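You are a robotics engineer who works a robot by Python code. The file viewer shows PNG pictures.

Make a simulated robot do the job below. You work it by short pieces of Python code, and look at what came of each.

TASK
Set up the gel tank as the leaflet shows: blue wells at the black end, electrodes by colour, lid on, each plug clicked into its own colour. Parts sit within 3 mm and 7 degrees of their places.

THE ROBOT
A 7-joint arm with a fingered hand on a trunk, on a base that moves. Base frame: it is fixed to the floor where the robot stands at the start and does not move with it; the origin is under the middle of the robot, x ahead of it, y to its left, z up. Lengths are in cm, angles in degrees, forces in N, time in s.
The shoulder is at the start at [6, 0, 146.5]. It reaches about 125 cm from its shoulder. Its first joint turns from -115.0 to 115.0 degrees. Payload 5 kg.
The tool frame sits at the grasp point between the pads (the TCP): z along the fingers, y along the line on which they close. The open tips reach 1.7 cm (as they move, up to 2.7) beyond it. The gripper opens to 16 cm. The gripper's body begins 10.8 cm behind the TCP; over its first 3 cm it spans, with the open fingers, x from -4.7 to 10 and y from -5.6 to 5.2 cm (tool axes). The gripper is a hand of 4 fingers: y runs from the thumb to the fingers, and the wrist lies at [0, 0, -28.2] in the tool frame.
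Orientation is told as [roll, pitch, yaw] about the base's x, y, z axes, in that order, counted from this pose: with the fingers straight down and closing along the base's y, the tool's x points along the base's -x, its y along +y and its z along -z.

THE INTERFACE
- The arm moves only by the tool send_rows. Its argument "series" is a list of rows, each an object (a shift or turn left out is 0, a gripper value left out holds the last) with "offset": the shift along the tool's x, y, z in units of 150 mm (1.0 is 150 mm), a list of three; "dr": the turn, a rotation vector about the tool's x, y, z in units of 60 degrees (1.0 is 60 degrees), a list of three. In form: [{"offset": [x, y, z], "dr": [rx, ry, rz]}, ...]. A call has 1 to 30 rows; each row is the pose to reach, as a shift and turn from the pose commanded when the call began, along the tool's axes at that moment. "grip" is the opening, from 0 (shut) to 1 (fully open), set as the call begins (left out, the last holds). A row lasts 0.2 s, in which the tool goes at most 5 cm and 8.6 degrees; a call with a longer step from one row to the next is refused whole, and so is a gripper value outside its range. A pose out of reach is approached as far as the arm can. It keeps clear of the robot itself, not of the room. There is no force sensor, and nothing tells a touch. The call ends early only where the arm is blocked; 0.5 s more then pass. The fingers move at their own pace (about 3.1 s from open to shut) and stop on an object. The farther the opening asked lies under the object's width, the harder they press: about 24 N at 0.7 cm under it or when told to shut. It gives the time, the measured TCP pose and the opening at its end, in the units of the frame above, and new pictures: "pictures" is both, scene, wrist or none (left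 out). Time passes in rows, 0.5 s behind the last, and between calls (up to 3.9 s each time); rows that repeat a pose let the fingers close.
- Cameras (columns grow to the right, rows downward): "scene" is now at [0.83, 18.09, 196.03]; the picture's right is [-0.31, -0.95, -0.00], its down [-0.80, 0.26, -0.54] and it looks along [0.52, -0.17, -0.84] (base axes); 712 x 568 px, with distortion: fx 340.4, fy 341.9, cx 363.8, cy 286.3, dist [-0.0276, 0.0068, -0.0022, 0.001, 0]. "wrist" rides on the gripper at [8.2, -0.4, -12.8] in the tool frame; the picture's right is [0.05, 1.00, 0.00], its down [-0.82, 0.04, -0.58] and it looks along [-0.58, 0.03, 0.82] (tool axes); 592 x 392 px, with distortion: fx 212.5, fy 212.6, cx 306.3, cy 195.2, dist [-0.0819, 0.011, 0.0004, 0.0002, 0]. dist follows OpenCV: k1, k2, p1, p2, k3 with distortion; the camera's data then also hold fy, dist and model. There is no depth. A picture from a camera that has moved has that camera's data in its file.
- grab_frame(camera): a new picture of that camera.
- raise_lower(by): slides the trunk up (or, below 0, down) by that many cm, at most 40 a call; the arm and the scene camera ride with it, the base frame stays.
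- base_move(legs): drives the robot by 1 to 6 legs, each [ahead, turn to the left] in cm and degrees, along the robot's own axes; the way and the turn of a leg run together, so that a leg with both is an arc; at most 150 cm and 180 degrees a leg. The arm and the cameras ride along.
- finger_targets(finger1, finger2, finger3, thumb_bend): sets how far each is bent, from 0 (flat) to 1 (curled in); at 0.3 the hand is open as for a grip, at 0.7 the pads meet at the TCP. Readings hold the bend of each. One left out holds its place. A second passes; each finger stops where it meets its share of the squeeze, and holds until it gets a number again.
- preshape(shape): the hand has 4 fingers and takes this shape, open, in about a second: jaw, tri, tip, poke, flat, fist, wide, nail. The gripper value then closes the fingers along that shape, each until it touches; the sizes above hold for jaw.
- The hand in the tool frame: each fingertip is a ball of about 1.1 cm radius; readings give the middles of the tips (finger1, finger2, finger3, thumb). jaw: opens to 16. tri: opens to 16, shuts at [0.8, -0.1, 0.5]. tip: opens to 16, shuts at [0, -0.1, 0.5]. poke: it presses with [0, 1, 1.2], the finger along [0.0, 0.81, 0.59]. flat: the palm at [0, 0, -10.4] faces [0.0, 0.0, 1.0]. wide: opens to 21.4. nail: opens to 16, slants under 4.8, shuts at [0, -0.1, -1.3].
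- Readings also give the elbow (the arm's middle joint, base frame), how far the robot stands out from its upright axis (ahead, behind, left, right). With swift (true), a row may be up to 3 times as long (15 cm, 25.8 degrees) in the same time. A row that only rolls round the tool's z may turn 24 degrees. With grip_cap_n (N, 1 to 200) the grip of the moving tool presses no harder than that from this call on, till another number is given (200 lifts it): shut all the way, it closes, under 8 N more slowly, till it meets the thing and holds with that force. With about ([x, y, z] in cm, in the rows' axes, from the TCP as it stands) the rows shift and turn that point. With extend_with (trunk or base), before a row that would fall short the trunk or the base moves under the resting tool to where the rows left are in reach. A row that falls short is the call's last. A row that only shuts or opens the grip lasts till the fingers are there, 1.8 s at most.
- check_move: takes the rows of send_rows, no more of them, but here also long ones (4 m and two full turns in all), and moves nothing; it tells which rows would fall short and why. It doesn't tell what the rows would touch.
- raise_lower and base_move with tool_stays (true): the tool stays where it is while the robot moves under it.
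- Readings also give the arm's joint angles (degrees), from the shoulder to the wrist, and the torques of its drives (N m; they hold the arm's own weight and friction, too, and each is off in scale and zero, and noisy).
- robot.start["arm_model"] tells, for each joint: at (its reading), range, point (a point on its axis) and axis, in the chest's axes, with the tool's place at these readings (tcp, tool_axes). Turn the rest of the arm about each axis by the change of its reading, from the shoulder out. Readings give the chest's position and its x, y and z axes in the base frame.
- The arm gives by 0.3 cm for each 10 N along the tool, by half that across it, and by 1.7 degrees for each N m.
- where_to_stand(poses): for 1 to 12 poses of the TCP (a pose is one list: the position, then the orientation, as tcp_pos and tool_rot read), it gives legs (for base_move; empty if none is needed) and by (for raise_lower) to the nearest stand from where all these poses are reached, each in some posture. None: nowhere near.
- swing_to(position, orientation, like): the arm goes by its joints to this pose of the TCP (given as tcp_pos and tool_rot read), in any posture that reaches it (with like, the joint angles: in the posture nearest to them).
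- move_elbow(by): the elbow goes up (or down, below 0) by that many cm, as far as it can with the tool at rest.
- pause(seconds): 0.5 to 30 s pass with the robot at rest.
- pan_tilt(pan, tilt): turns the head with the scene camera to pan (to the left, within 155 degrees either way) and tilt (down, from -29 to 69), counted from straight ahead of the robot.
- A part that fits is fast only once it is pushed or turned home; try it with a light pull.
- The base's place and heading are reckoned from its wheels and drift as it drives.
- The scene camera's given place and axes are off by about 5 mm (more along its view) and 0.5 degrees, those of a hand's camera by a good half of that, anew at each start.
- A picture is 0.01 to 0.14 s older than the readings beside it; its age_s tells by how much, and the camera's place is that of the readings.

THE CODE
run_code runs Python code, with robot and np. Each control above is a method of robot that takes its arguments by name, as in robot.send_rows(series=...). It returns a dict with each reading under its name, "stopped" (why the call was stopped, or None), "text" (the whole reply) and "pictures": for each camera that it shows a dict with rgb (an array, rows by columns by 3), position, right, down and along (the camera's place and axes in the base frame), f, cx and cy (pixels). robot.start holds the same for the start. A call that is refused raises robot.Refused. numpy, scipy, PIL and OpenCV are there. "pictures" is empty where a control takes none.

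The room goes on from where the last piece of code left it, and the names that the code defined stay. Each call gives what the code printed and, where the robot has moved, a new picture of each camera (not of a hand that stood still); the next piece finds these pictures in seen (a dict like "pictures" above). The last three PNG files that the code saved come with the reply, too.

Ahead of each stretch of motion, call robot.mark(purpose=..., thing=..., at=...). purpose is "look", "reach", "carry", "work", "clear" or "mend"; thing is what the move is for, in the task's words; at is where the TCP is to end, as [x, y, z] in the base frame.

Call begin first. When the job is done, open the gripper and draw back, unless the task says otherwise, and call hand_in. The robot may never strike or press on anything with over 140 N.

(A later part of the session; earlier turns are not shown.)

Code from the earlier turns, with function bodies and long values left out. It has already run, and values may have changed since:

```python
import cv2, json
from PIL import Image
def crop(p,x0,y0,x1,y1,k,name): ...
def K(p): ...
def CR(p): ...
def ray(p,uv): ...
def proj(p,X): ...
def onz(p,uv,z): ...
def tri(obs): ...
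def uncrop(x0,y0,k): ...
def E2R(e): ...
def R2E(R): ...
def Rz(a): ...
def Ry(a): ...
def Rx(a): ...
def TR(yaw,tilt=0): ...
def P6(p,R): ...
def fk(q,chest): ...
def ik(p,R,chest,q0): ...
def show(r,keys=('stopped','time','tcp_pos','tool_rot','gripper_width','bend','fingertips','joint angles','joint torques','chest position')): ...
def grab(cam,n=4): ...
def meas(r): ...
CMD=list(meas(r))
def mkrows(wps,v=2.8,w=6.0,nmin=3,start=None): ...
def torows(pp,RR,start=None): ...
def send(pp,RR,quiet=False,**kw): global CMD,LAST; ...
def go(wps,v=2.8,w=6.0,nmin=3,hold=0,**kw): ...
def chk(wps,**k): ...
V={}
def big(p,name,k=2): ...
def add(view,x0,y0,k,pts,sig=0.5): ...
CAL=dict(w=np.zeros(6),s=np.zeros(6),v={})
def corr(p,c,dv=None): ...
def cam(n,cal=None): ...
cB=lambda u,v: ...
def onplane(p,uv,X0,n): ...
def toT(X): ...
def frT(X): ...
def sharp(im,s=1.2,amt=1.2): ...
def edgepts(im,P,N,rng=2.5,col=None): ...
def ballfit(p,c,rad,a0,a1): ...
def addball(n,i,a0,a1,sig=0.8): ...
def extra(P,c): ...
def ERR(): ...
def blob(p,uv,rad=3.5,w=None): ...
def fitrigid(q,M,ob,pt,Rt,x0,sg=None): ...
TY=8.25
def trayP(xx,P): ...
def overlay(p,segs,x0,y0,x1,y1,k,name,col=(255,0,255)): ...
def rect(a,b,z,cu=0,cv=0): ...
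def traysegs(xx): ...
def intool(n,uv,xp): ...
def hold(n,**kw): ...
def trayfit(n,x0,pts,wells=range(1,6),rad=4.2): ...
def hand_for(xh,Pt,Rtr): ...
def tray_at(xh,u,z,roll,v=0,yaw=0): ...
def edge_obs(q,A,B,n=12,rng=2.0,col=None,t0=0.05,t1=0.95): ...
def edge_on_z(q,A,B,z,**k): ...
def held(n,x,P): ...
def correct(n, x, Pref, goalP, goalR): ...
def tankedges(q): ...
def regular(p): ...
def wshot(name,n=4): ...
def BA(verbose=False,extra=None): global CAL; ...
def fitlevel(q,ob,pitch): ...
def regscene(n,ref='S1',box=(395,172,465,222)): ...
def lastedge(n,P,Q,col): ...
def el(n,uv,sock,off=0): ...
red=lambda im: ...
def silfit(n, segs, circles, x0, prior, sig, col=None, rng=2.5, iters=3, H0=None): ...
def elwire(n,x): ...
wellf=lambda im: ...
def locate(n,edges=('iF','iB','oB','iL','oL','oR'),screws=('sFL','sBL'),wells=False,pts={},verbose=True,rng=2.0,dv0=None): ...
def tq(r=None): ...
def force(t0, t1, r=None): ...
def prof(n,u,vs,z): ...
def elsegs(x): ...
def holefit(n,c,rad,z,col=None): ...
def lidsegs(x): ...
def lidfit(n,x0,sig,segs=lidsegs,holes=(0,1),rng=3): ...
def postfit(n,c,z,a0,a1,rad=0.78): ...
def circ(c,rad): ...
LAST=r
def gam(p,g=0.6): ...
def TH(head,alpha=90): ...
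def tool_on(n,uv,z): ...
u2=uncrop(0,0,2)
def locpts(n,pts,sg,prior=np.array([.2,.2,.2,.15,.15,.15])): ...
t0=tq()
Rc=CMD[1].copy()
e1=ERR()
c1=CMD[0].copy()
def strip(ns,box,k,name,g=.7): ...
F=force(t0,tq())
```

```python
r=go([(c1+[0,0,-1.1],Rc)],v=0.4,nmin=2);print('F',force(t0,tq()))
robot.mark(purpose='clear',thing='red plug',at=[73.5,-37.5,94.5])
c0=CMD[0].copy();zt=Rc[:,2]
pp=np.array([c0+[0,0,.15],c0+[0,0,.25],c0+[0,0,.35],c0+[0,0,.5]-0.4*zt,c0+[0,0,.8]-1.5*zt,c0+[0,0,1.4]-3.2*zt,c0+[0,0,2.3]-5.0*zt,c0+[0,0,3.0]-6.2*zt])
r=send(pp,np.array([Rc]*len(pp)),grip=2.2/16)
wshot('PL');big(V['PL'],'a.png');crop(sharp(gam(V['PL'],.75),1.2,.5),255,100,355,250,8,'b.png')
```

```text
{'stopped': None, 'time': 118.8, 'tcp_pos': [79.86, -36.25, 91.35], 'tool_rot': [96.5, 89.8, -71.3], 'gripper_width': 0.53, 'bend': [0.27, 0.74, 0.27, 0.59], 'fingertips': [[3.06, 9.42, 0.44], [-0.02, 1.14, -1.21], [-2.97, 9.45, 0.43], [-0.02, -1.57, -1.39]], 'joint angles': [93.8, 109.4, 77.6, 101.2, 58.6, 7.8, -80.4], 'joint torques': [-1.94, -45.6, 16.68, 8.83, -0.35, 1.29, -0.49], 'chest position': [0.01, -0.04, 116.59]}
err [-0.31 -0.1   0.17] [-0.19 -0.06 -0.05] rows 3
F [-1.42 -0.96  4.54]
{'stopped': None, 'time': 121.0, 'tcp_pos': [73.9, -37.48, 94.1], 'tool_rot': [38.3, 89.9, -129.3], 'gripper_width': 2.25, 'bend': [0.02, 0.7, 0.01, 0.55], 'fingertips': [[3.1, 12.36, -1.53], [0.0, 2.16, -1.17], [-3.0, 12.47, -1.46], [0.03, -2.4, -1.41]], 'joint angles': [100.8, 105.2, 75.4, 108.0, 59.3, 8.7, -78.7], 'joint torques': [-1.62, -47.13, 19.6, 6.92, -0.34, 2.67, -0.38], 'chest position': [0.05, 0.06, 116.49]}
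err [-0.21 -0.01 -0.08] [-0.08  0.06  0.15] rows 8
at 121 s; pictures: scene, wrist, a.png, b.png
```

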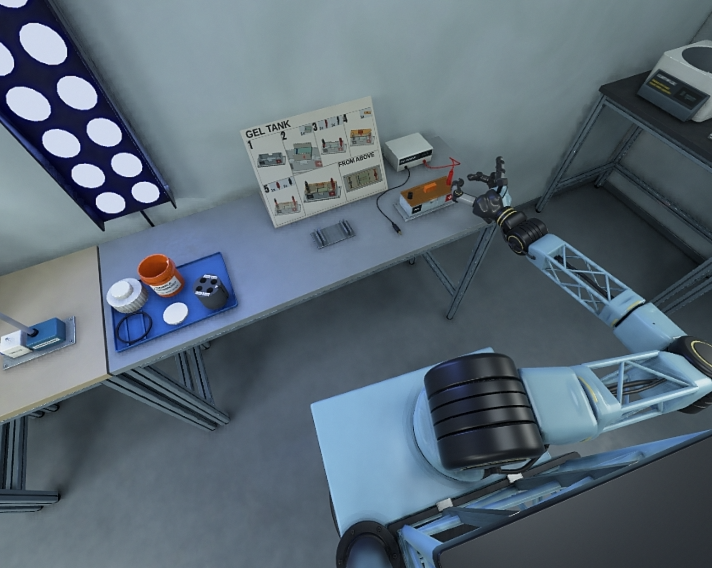

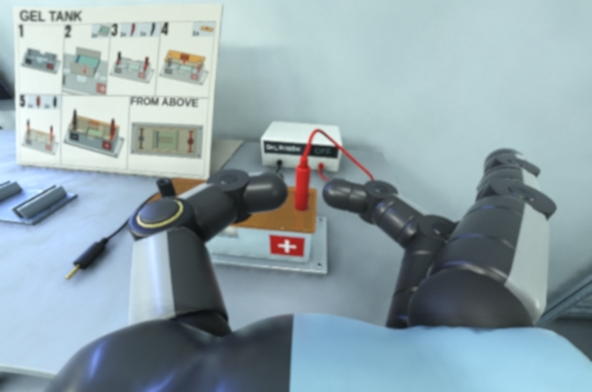

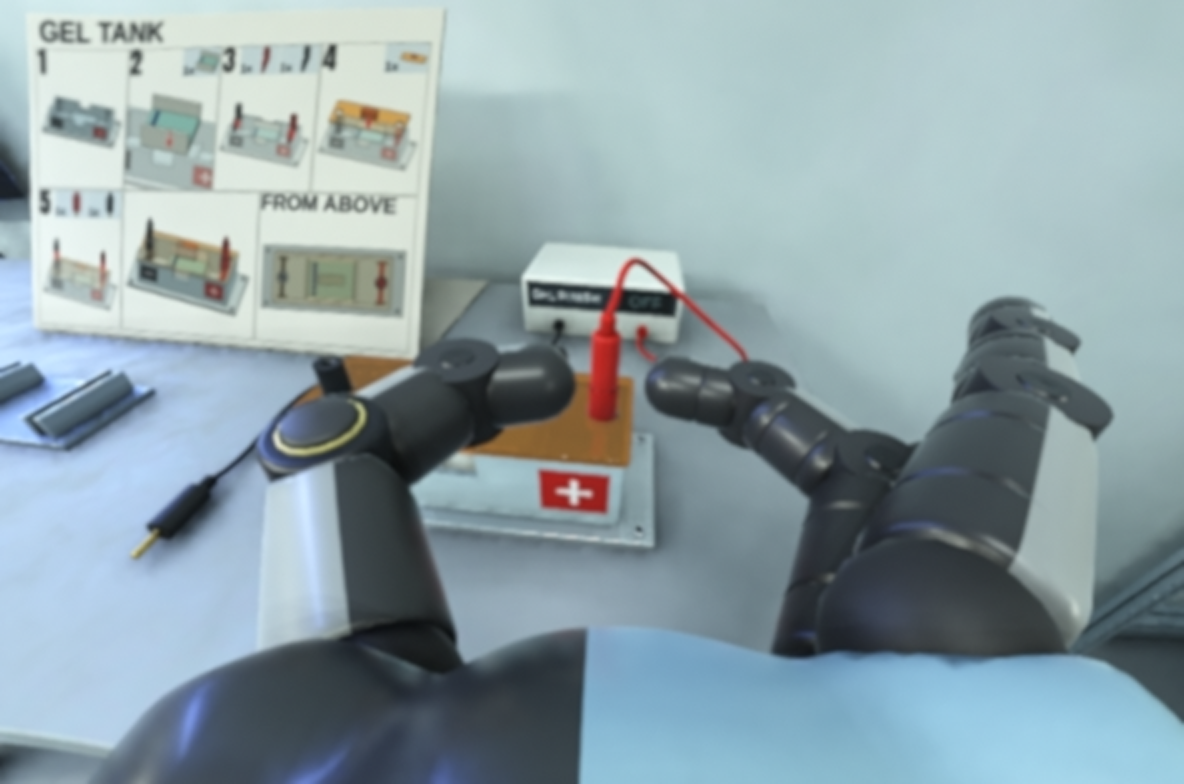

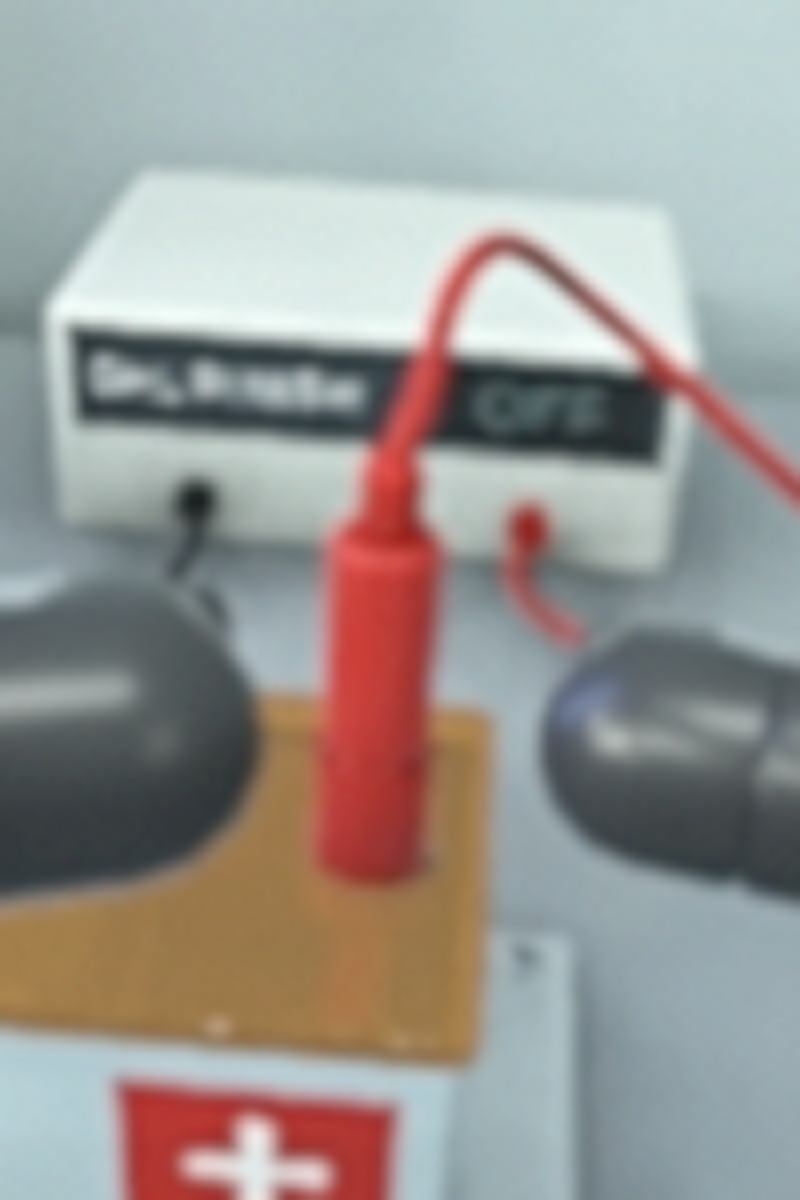

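```python
crop(sharp(gam(V['PB'],.7),1.2,.5),300,130,592,340,4,'a.png')
for n,uv,xp in [('f1 dip',(517,159),4.25),('f1 pip',(518,190),4.3),('f2 dip',(380,189),1.25),('f2 pip',(432,224),1.3),('th ip',(228,179),1.5),('th mcp',(157,214),1.7)]: print(n,intool('PB',uv,xp))
def hand_pts(open_=True):
    # spheres (centre, radius) of the nail-shaped hand in the tool frame
    def link(a,b,ra,rb): return [(np.array(a)+(np.array(b)-np.array(a))*t,ra+(rb-ra)*t) for t in np.linspace(0,1,6)]
    S=[]
    for x in (3,-3):
        if open_: S+=link([x,12.43,-1.45],[x,10.4,-3.6],1.1,1.45)+link([x,10.4,-3.6],[x,7.9,-6.4],1.45,1.6)+link([x,7.9,-6.4],[x,4.4,-10.5],1.6,1.6)
        else: S+=link([x,9.45,.44],[x,8.6,-2.4],1.1,1.45)+link([x,8.6,-2.4],[x,7.2,-5.9],1.45,1.6)+link([x,7.2,-5.9],[x,4.4,-10.5],1.6,1.6)
    o=0.95 if open_ else 0
    S+=link([0,1.25+o,-1.2],[0,3.5+o,-2.0],1.05,1.35)+link([0,3.5+o,-2.0],[0,5.8+o*.7,-5],1.35,1.5)+link([0,5.8+o*.7,-5],[0,4.4,-10.5],1.5,1.6)
    S+=link([0,-1.65-o,-1.35],[0,-3.8-o,-2.0],1.2,1.6)+link([0,-3.8-o,-2.0],[0,-5.7-o*.7,-5.3],1.6,1.9)+link([0,-5.7-o*.7,-5.3],[0,-4,-10.5],1.9,1.9)
    S+=[(np.array([x,y,-12.5]),2.0) for x in (-2.7,0,3) for y in(-3.6,0,3.2)]+[(np.array([8.2,-.4,-12.8]),2.2)]+[(np.array([0,0,z]),4.8) for z in (-19,-24,-28,-33)]
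    return np.array([c for c,_ in S]),np.array([r_ for _,r_ in S])
BOX=dict(tank=([-3.7,-9.3,82],[3.7,9.15,87.8]),plate=([-4.5,-10.9,82],[4.5,10.95,82.6]),handle=([-.75,-2.1,87],[.75,1.95,89.8]),postB=([-.85,6.75,87],[.75,8.35,89.55]),plugR=([-.8,-8.5,87],[3,-6.8,98]),rack=([-3,28,82],[4.5,42,84.4]))
def clear(p,R,open_=True,skip=()):
    C,rad=hand_pts(open_);W=np.array([toT(x) for x in p+C@R.T]);o={}
    for k,(lo_,hi_) in BOX.items():
        if k in skip: continue
        d=np.linalg.norm(np.maximum(0,np.maximum(np.array(lo_)-W,W-np.array(hi_))),axis=1)-rad;o[k]=(round(float(d.min()),2),int(d.argmin()))
    o['table']=round(float((W[:,2]-rad).min()-82.15),2);return o
for h in (-14,-17,-20,-23):
    print(h,[(z,clear(frT([-6.0,15.38,z]),TH(h,0),o_)['tank']) for z in (81.8,83,85) for o_ in (True,False)])
```

```text
f1 dip [ 4.25 10.87 -3.48]
f1 pip [ 4.3   7.92 -6.73]
f2 dip [ 1.25  4.43 -2.42]
f2 pip [ 1.3   6.22 -5.44]
th ip [ 1.5  -4.55 -2.54]
th mcp [ 1.7  -6.68 -6.06]
-14 [(81.8, (-0.24, 11)), (81.8, (-0.47, 11)), (83, (0.08, 9)), (83, (-0.31, 10)), (85, (0.62, 5)), (85, (-0.05, 7))]
-17 [(81.8, (0.19, 11)), (81.8, (-0.06, 11)), (83, (0.55, 9)), (83, (0.1, 10)), (85, (1.15, 5)), (85, (0.41, 7))]
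-20 [(81.8, (0.62, 11)), (81.8, (0.33, 13)), (83, (1.0, 10)), (83, (0.51, 10)), (85, (1.69, 5)), (85, (0.87, 7))]
-23 [(81.8, (1.05, 13)), (81.8, (0.69, 13)), (83, (1.44, 10)), (83, (0.92, 10)), (85, (2.19, 7)), (85, (1.33, 7))]
at 121 s; pictures: a.png
```

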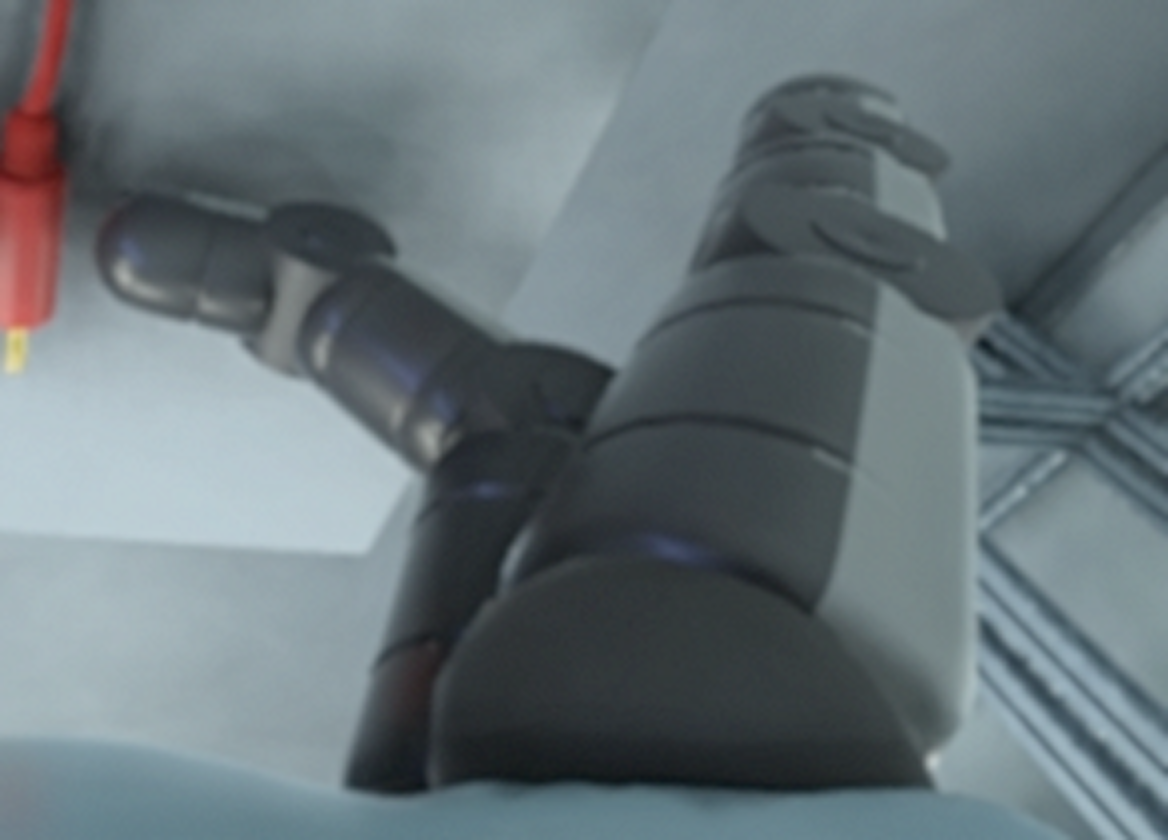

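```python
E0=np.array([-0.08,-0.08,-0.14])
pb=frT([-5.98,15.38,82.9]);Rb=TH(-17.5,0);hov=np.array([pb[0],pb[1],86.5])
wps=[(frT([-8,0,96]),TH(-6,55)),(frT([-7.2,12,92.5]),TH(-16,12)),(hov+[-0.1,0,2]-E0,Rb),(hov-E0,Rb)]
pp,RR=mkrows(wps,w=5.5)
print(min((v[0],k) for p_,R_ in zip(pp,RR) for k,v in clear(p_,R_).items() if k!='table'),min(clear(p_,R_)['table'] for p_,R_ in zip(pp,RR)))
c=robot.check_move(series=torows(pp,RR))['text'];print(len(pp),c)
if c.startswith('every row'):
    robot.mark(purpose='reach',thing='black plug',at=[float(pb[0]),float(pb[1]),81.8])
    r=send(pp,RR);print(r['elbow'])
    wshot('QA');big(V['QA'],'a.png');crop(sharp(gam(V['QA'],.75),1.2,.5),255,120,355,220,10,'b.png')
```

```text
(1.81, 'tank') 4.64
22 every row is in reach
fingertips at the last pose, as now bent (base frame): [[70.7, -27.1, 88.0], [69.4, -16.4, 87.7], [64.7, -26.2, 88.0], [70.1, -12.0, 87.9]]
{'stopped': None, 'time': 126.9, 'tcp_pos': [69.71, -14.31, 86.43], 'tool_rot': [0.3, 0.0, 170.7], 'gripper_width': 2.25, 'bend': [0.02, 0.7, 0.01, 0.55], 'fingertips': [[3.1, 12.36, -1.53], [0.0, 2.16, -1.17], [-3.0, 12.47, -1.46], [0.03, -2.4, -1.41]], 'joint angles': [59.6, 73.4, 73.0, 105.0, 102.5, -69.9, -40.1], 'joint torques': [0.2, -51.91, 17.62, -4.26, -0.47, 0.4, -0.37], 'chest position': [0.02, 0.07, 116.52]}
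err [-0.09 -0.06 -0.21] [-0.3   0.05 -0.05] rows 22
[33.75, -39.69, 129.59]
at 127 s; pictures: scene, wrist, a.png, b.png
```

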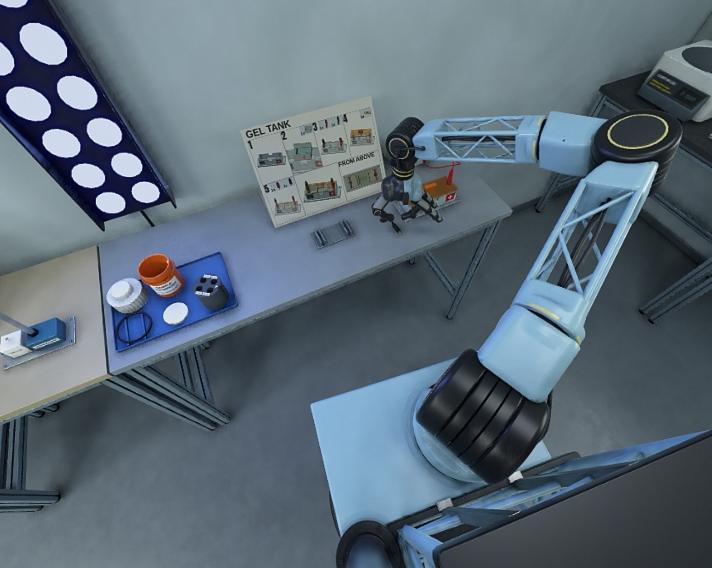

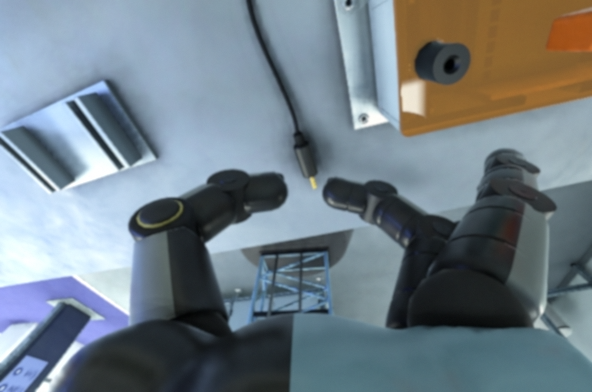

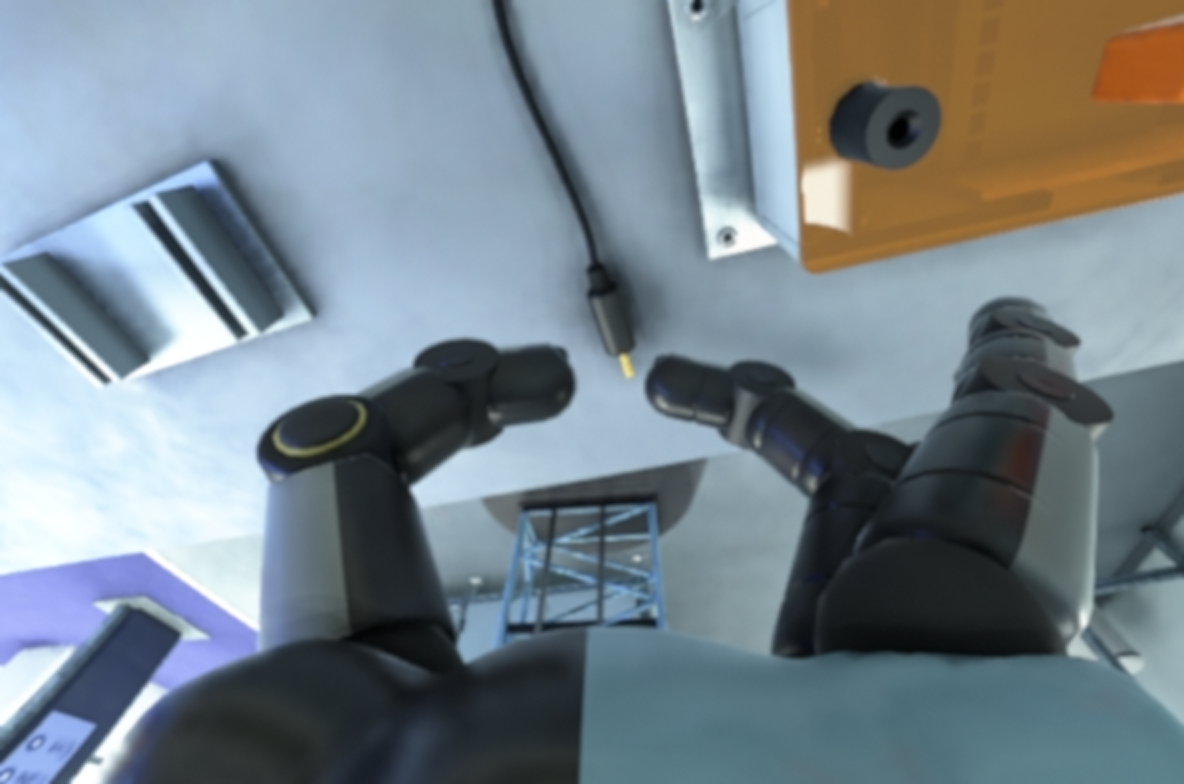

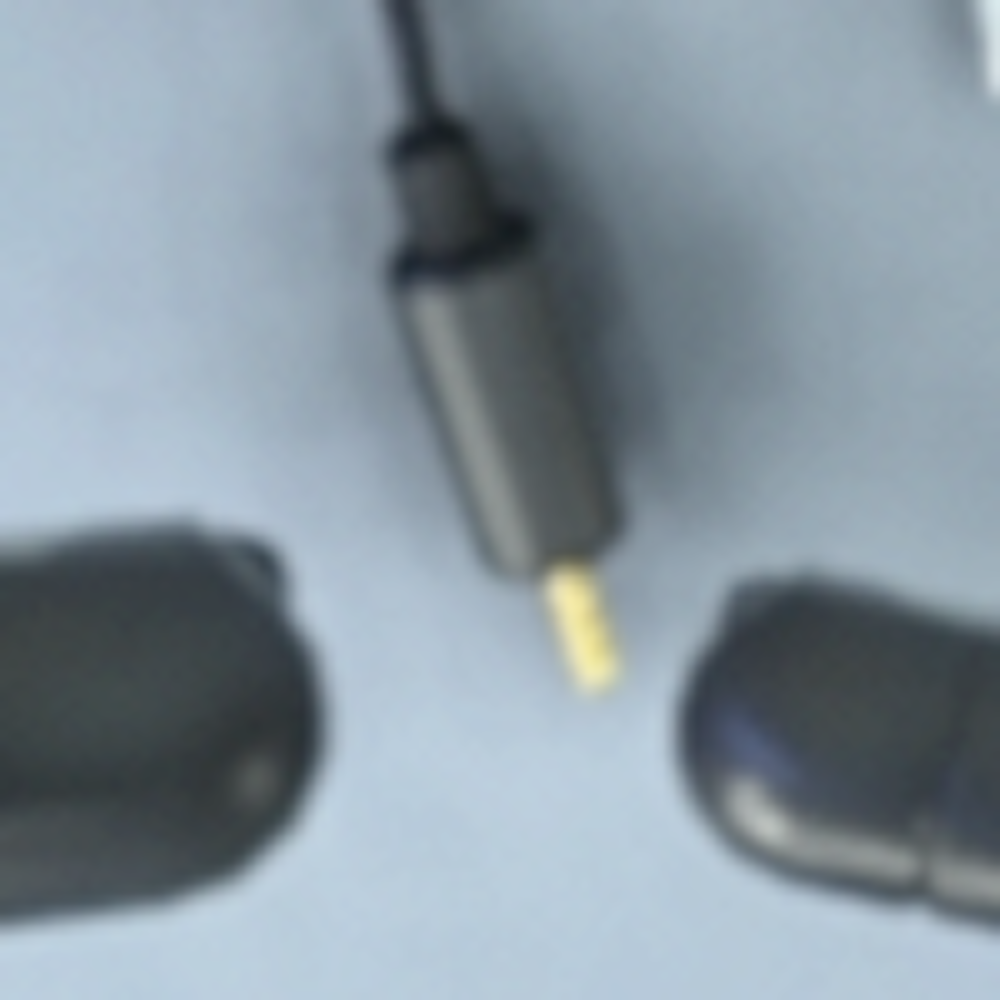

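```python
uq=uncrop(255,120,10)
ptsq=dict(sFL=blob(V['QA'],u2(727,237),3,lambda im:-im.mean(-1)),sBL=blob(V['QA'],u2(696,7),2.5,lambda im:-im.mean(-1)) if False else u2(696,7),sB=u2(905,127),btip=uq(598,693))
locpts('QA',ptsq,dict(sB=1.5,sBL=1),np.array([.12,.12,.1,.12,.12,.12]))
pt,Rt=V['QA']['tcp'];ptc=pt+CAL['v']['QA'][:3]
X={k:onz(cam('QA'),uq(*uv),82.9) for k,uv in dict(tip=(598,693),front=(553,540),rear=(462,245),rel=(425,140)).items()}
for k,x_ in X.items(): print(k,toT(x_),Rt.T@(x_-ptc))
print('socket by z',[toT(onz(cam('QA'),u2(905,127),z)) for z in (89.4,89.55)])
ax=X['rear']-X['front'];ax/=np.linalg.norm(ax);gp=X['front']+1.6*ax;loc=Rt.T@(gp-ptc);print(loc,ptc,clear(np.r_[gp[:2],81.8],Rt))
t0=tq();e0=ERR();Rc=CMD[1].copy();c0=CMD[0]+Rc@np.array([loc[0],loc[1]+0.05,0]);D=ptc[2]-81.83;print(D)
pp=np.array([c0+[0,0,-z] for z in (0.4,1.4,2.5,3.4,D-0.6,D-0.25,D-0.05,D)])
r=send(pp,np.array([Rc]*len(pp)));print('F',force(t0,tq()),ERR()-e0)
wshot('QB');big(V['QB'],'b.png');crop(sharp(gam(V['QB'],.75),1.2,.5),215,120,395,250,6,'a.png')
```

```text
QA dv [ 0.05 -0.02 -0.03 -0.02 -0.01  0.01] sd [0.04 0.03 0.08] res [ 0.13  0.41  0.3  -1.04 -2.12  0.07  0.41 -0.12]
tip [-9.07 15.3  82.9 ] [-2.92  0.95  3.56]
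front [-7.39 15.31 82.9 ] [-1.32  0.42  3.56]
rear [-4.52 15.37 82.9 ] [ 1.4  -0.5   3.56]
rel [-3.6  15.42 82.9 ] [ 2.26 -0.83  3.56]
socket by z [array([-0.06,  7.39, 89.4 ]), array([-0.04,  7.48, 89.55])]
[ 0.2  -0.09  3.56] [ 69.7  -14.39  86.46] {'tank': (0.05, 11), 'plate': (1.16, 1), 'handle': (4.6, 7), 'postB': (2.42, 15), 'plugR': (10.58, 0), 'rack': (5.25, 65), 'table': -0.21}
4.629433098074713
{'stopped': None, 'time': 128.7, 'tcp_pos': [69.96, -14.35, 81.94], 'tool_rot': [0.1, 0.0, 170.8], 'gripper_width': 2.25, 'bend': [0.02, 0.7, 0.01, 0.55], 'fingertips': [[3.1, 12.36, -1.53], [0.0, 2.16, -1.17], [-3.0, 12.47, -1.46], [0.03, -2.4, -1.41]], 'joint angles': [58.5, 76.3, 70.2, 104.2, 99.1, -67.9, -39.2], 'joint torques': [-0.35, -52.43, 15.46, -2.63, -0.33, 0.54, -0.27], 'chest position': [-0.02, -0.05, 116.56]}
err [-0.04 -0.1  -0.07] [-0.1   0.02  0.05] rows 8
F [ 0.3  -0.59  1.88] [ 0.05 -0.05  0.14]
at 129 s; pictures: scene, wrist, b.png, a.png
```

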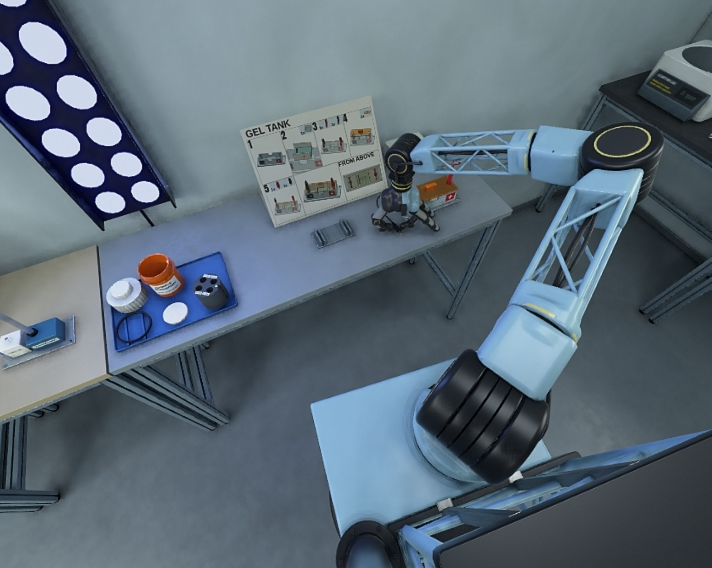

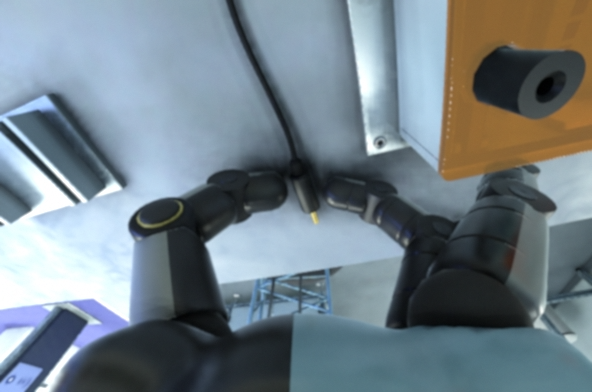

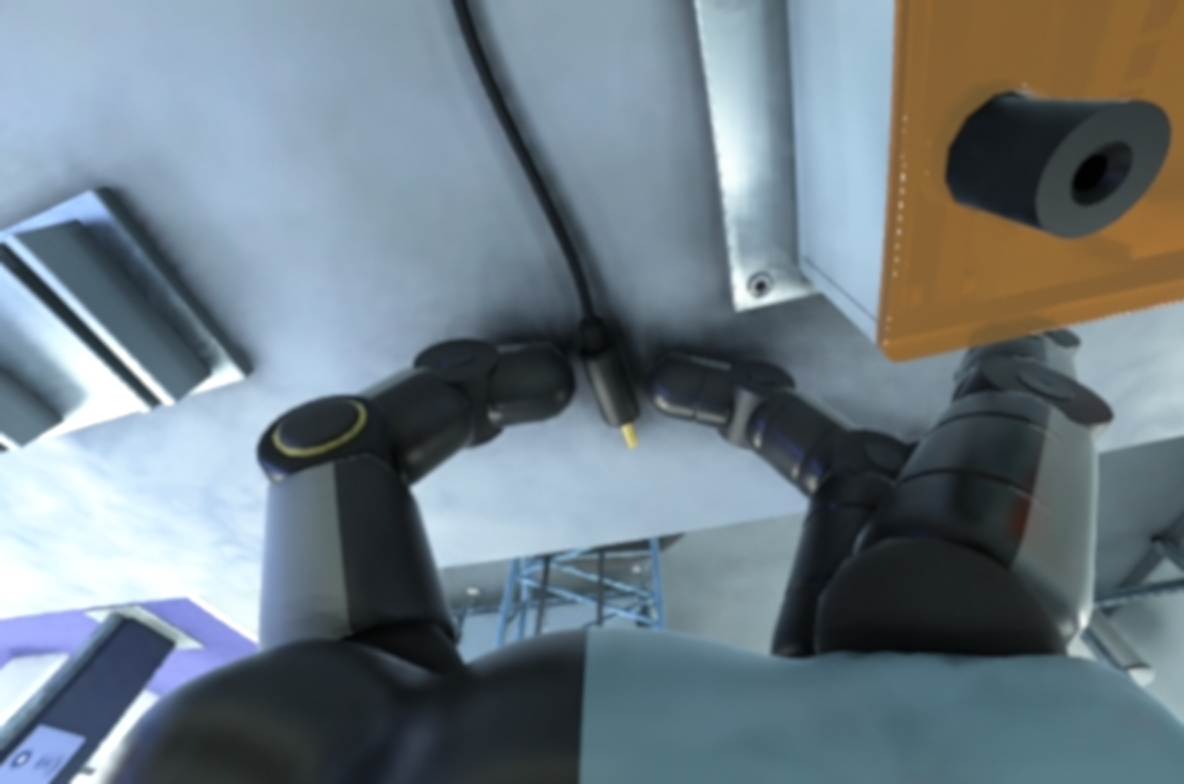

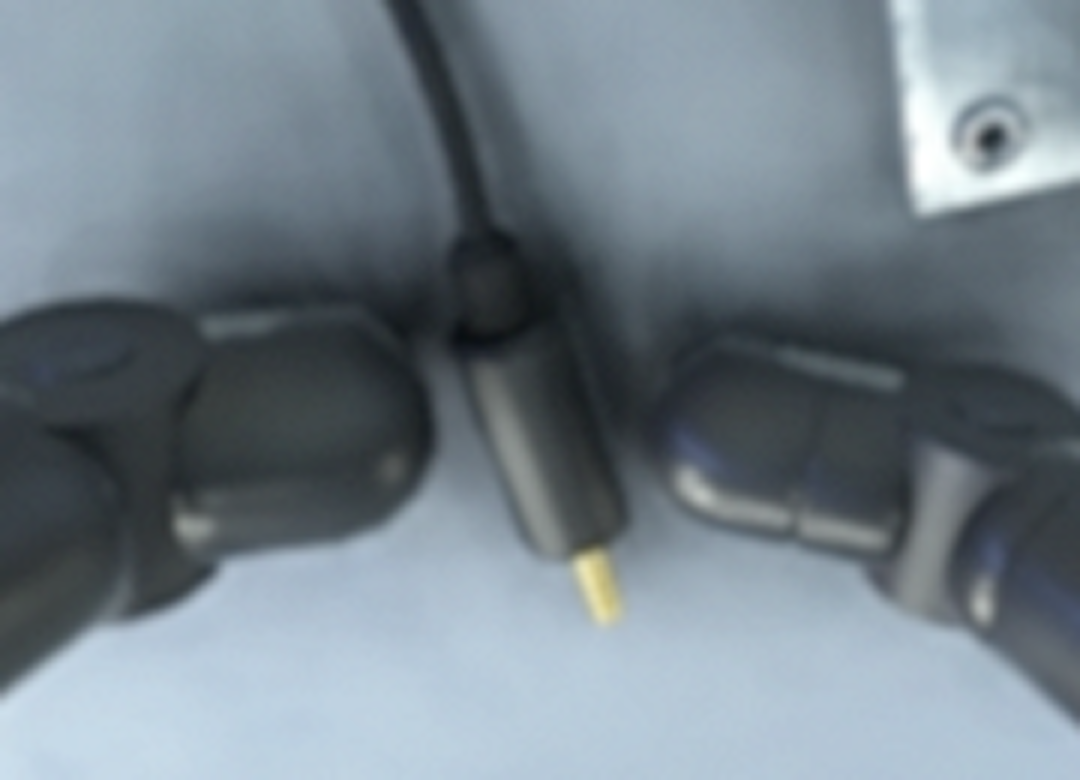

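```python
c0=CMD[0].copy();Uv=Rz(TY)[:,0]
robot.mark(purpose='carry',thing='black plug',at=[float(v) for v in frT([0.5,6.6,91.2])])
zs=(-0.08,-0.08,-0.08,-0.08,-0.08,0.05,0.6,1.4,2.2,3.0);us=(0,0,0,0,0,0,-.1,-.3,-.5,-.6)
pp=np.array([c0+[0,0,z]+u_*Uv for z,u_ in zip(zs,us)])
r=send(pp,np.array([Rc]*len(pp)),grip=0.0,grip_cap_n=5)
wshot('QC');crop(sharp(gam(V['QC'],.7),1.2,.5),215,120,395,250,6,'a.png')
```

```text
{'stopped': None, 'time': 131.7, 'tcp_pos': [69.24, -14.47, 84.85], 'tool_rot': [0.1, 0.1, 170.8], 'gripper_width': 0.96, 'bend': [0.23, 0.73, 0.23, 0.58], 'fingertips': [[2.99, 10.06, 0.16], [-0.05, 1.39, -1.11], [-3.0, 9.98, 0.22], [-0.06, -1.94, -1.38]], 'joint angles': [59.7, 74.0, 72.0, 105.7, 101.3, -68.9, -39.4], 'joint torques': [-0.78, -51.5, 16.1, -4.47, -0.13, 0.3, -0.36], 'chest position': [-0.04, -0.04, 116.56]}
err [-0.16 -0.14 -0.16] [-0.11 -0.08  0.05] rows 10
at 132 s; pictures: scene, wrist, a.png
```

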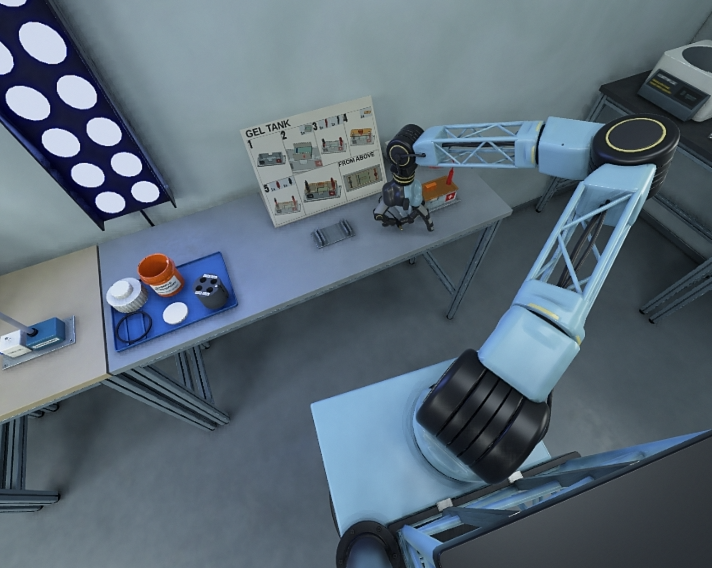

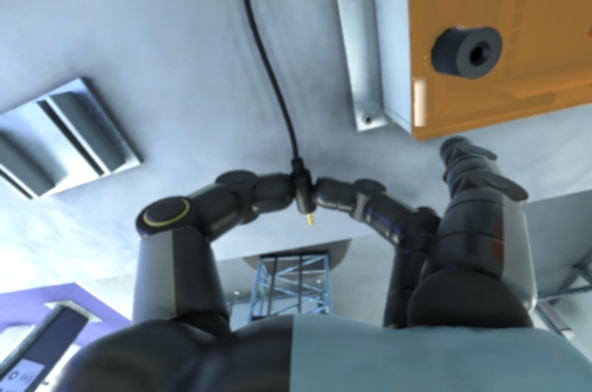

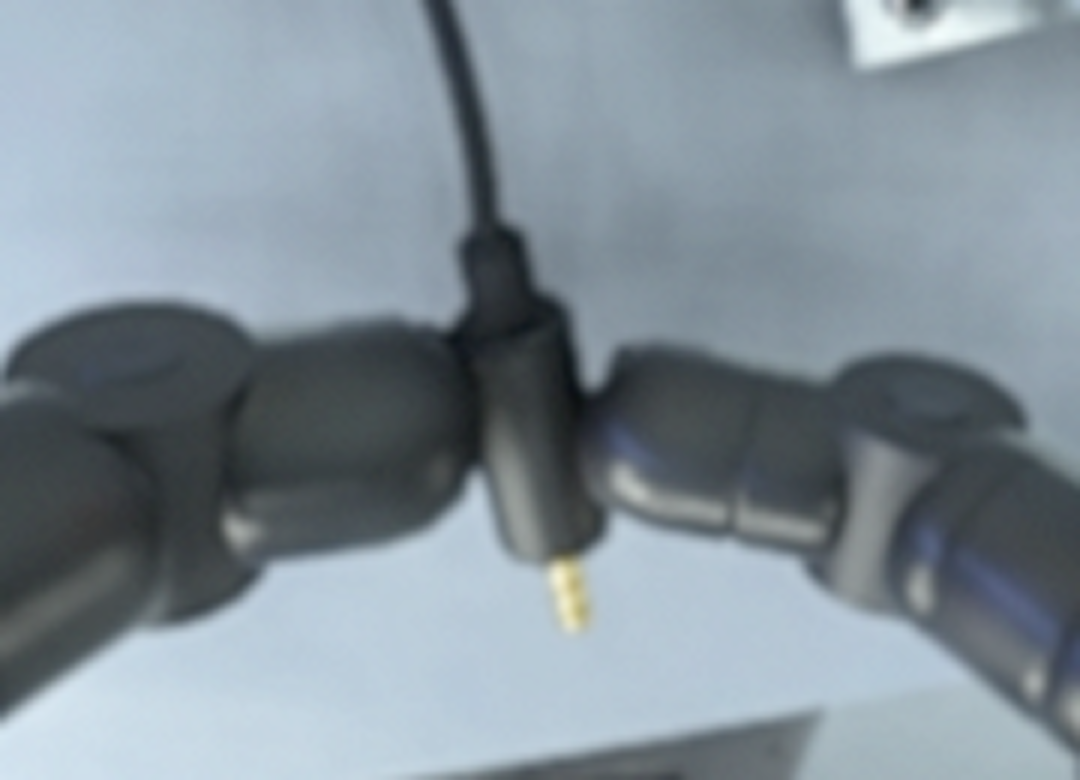

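```python
c0=CMD[0].copy()
pp=np.array([c0+[0,0,z]-0.3*z*Uv for z in (0.05,0.2,0.5,0.8,1.1,1.3,1.4)])
r=send(pp,np.array([Rc]*len(pp)),grip_cap_n=200,grip=0.0)
wshot('QD',6);crop(sharp(gam(V['QD'],.6),1.2,.5),270,145,340,235,12,'a.png')
strip(('QB','QC','QD'),(280,150,335,235),8,'b.png',.6)
```

```text
{'stopped': None, 'time': 133.5, 'tcp_pos': [68.92, -14.47, 86.2], 'tool_rot': [0.1, 0.1, 170.8], 'gripper_width': 0.75, 'bend': [0.27, 0.74, 0.27, 0.59], 'fingertips': [[3.02, 9.47, 0.35], [0.03, 1.33, -1.18], [-2.99, 9.42, 0.44], [0.1, -1.7, -1.5]], 'joint angles': [60.4, 73.0, 72.9, 106.3, 102.3, -69.4, -39.7], 'joint torques': [-0.67, -51.75, 17.48, -5.08, -0.23, 0.22, -0.45], 'chest position': [-0.04, -0.04, 116.56]}
err [-0.07 -0.08 -0.21] [-0.11 -0.08  0.05] rows 7
at 133 s; pictures: scene, wrist, a.png, b.png
```

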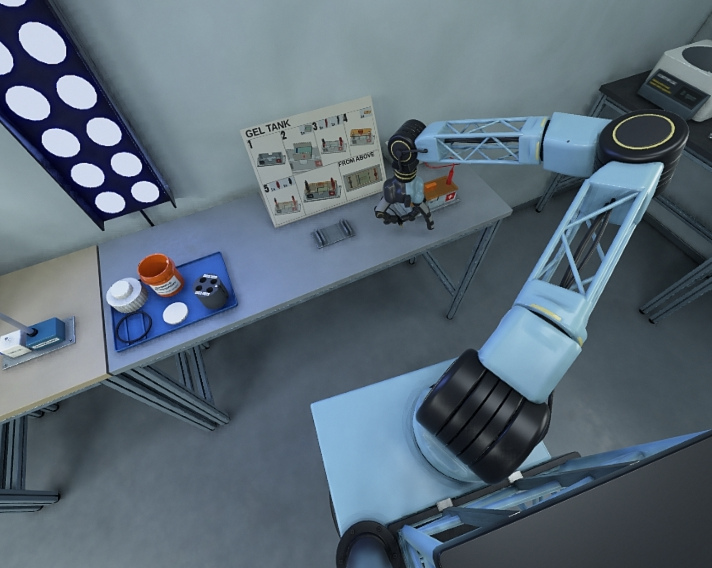

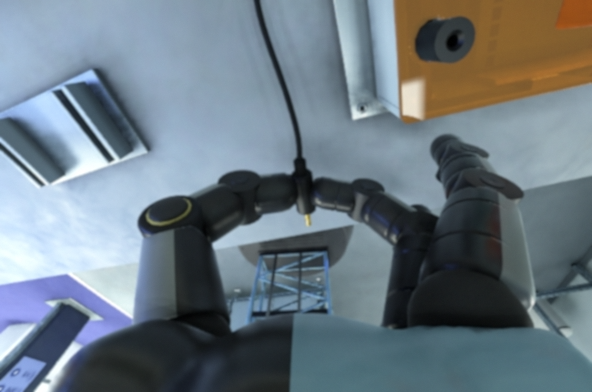

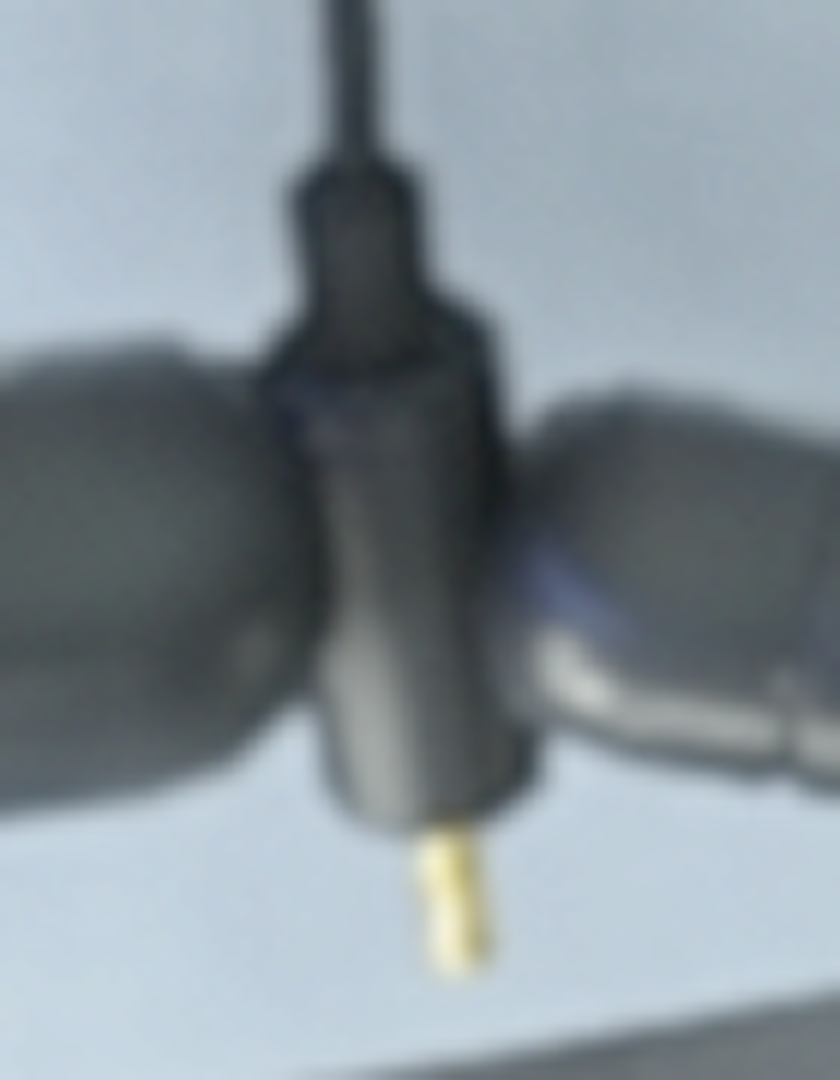

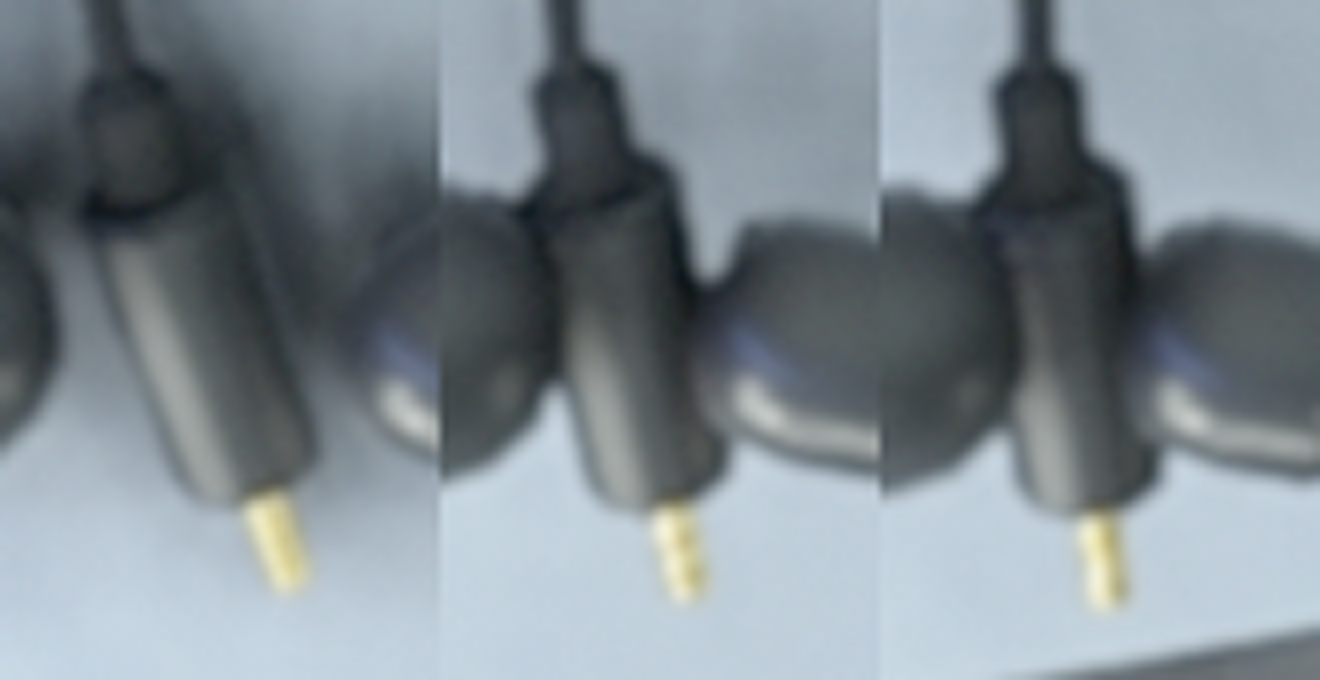

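```python
import inspect
p=wshot('QE')
crop(p,270,145,350,240,12,'a.png')
big(p,'b.png',2)
s=grab('scene',2);big(s,'c.png',2)
print(LAST['fingertips'])
print(BOX)
```

```text
[[3.02, 9.47, 0.35], [0.03, 1.33, -1.18], [-2.99, 9.42, 0.44], [0.1, -1.7, -1.5]]
{'tank': ([-3.7, -9.3, 82], [3.7, 9.15, 87.8]), 'plate': ([-4.5, -10.9, 82], [4.5, 10.95, 82.6]), 'handle': ([-0.75, -2.1, 87], [0.75, 1.95, 89.8]), 'postB': ([-0.85, 6.75, 87], [0.75, 8.35, 89.55]), 'plugR': ([-0.8, -8.5, 87], [3, -6.8, 98]), 'rack': ([-3, 28, 82], [4.5, 42, 84.4])}
at 133 s; pictures: a.png, b.png, c.png
```

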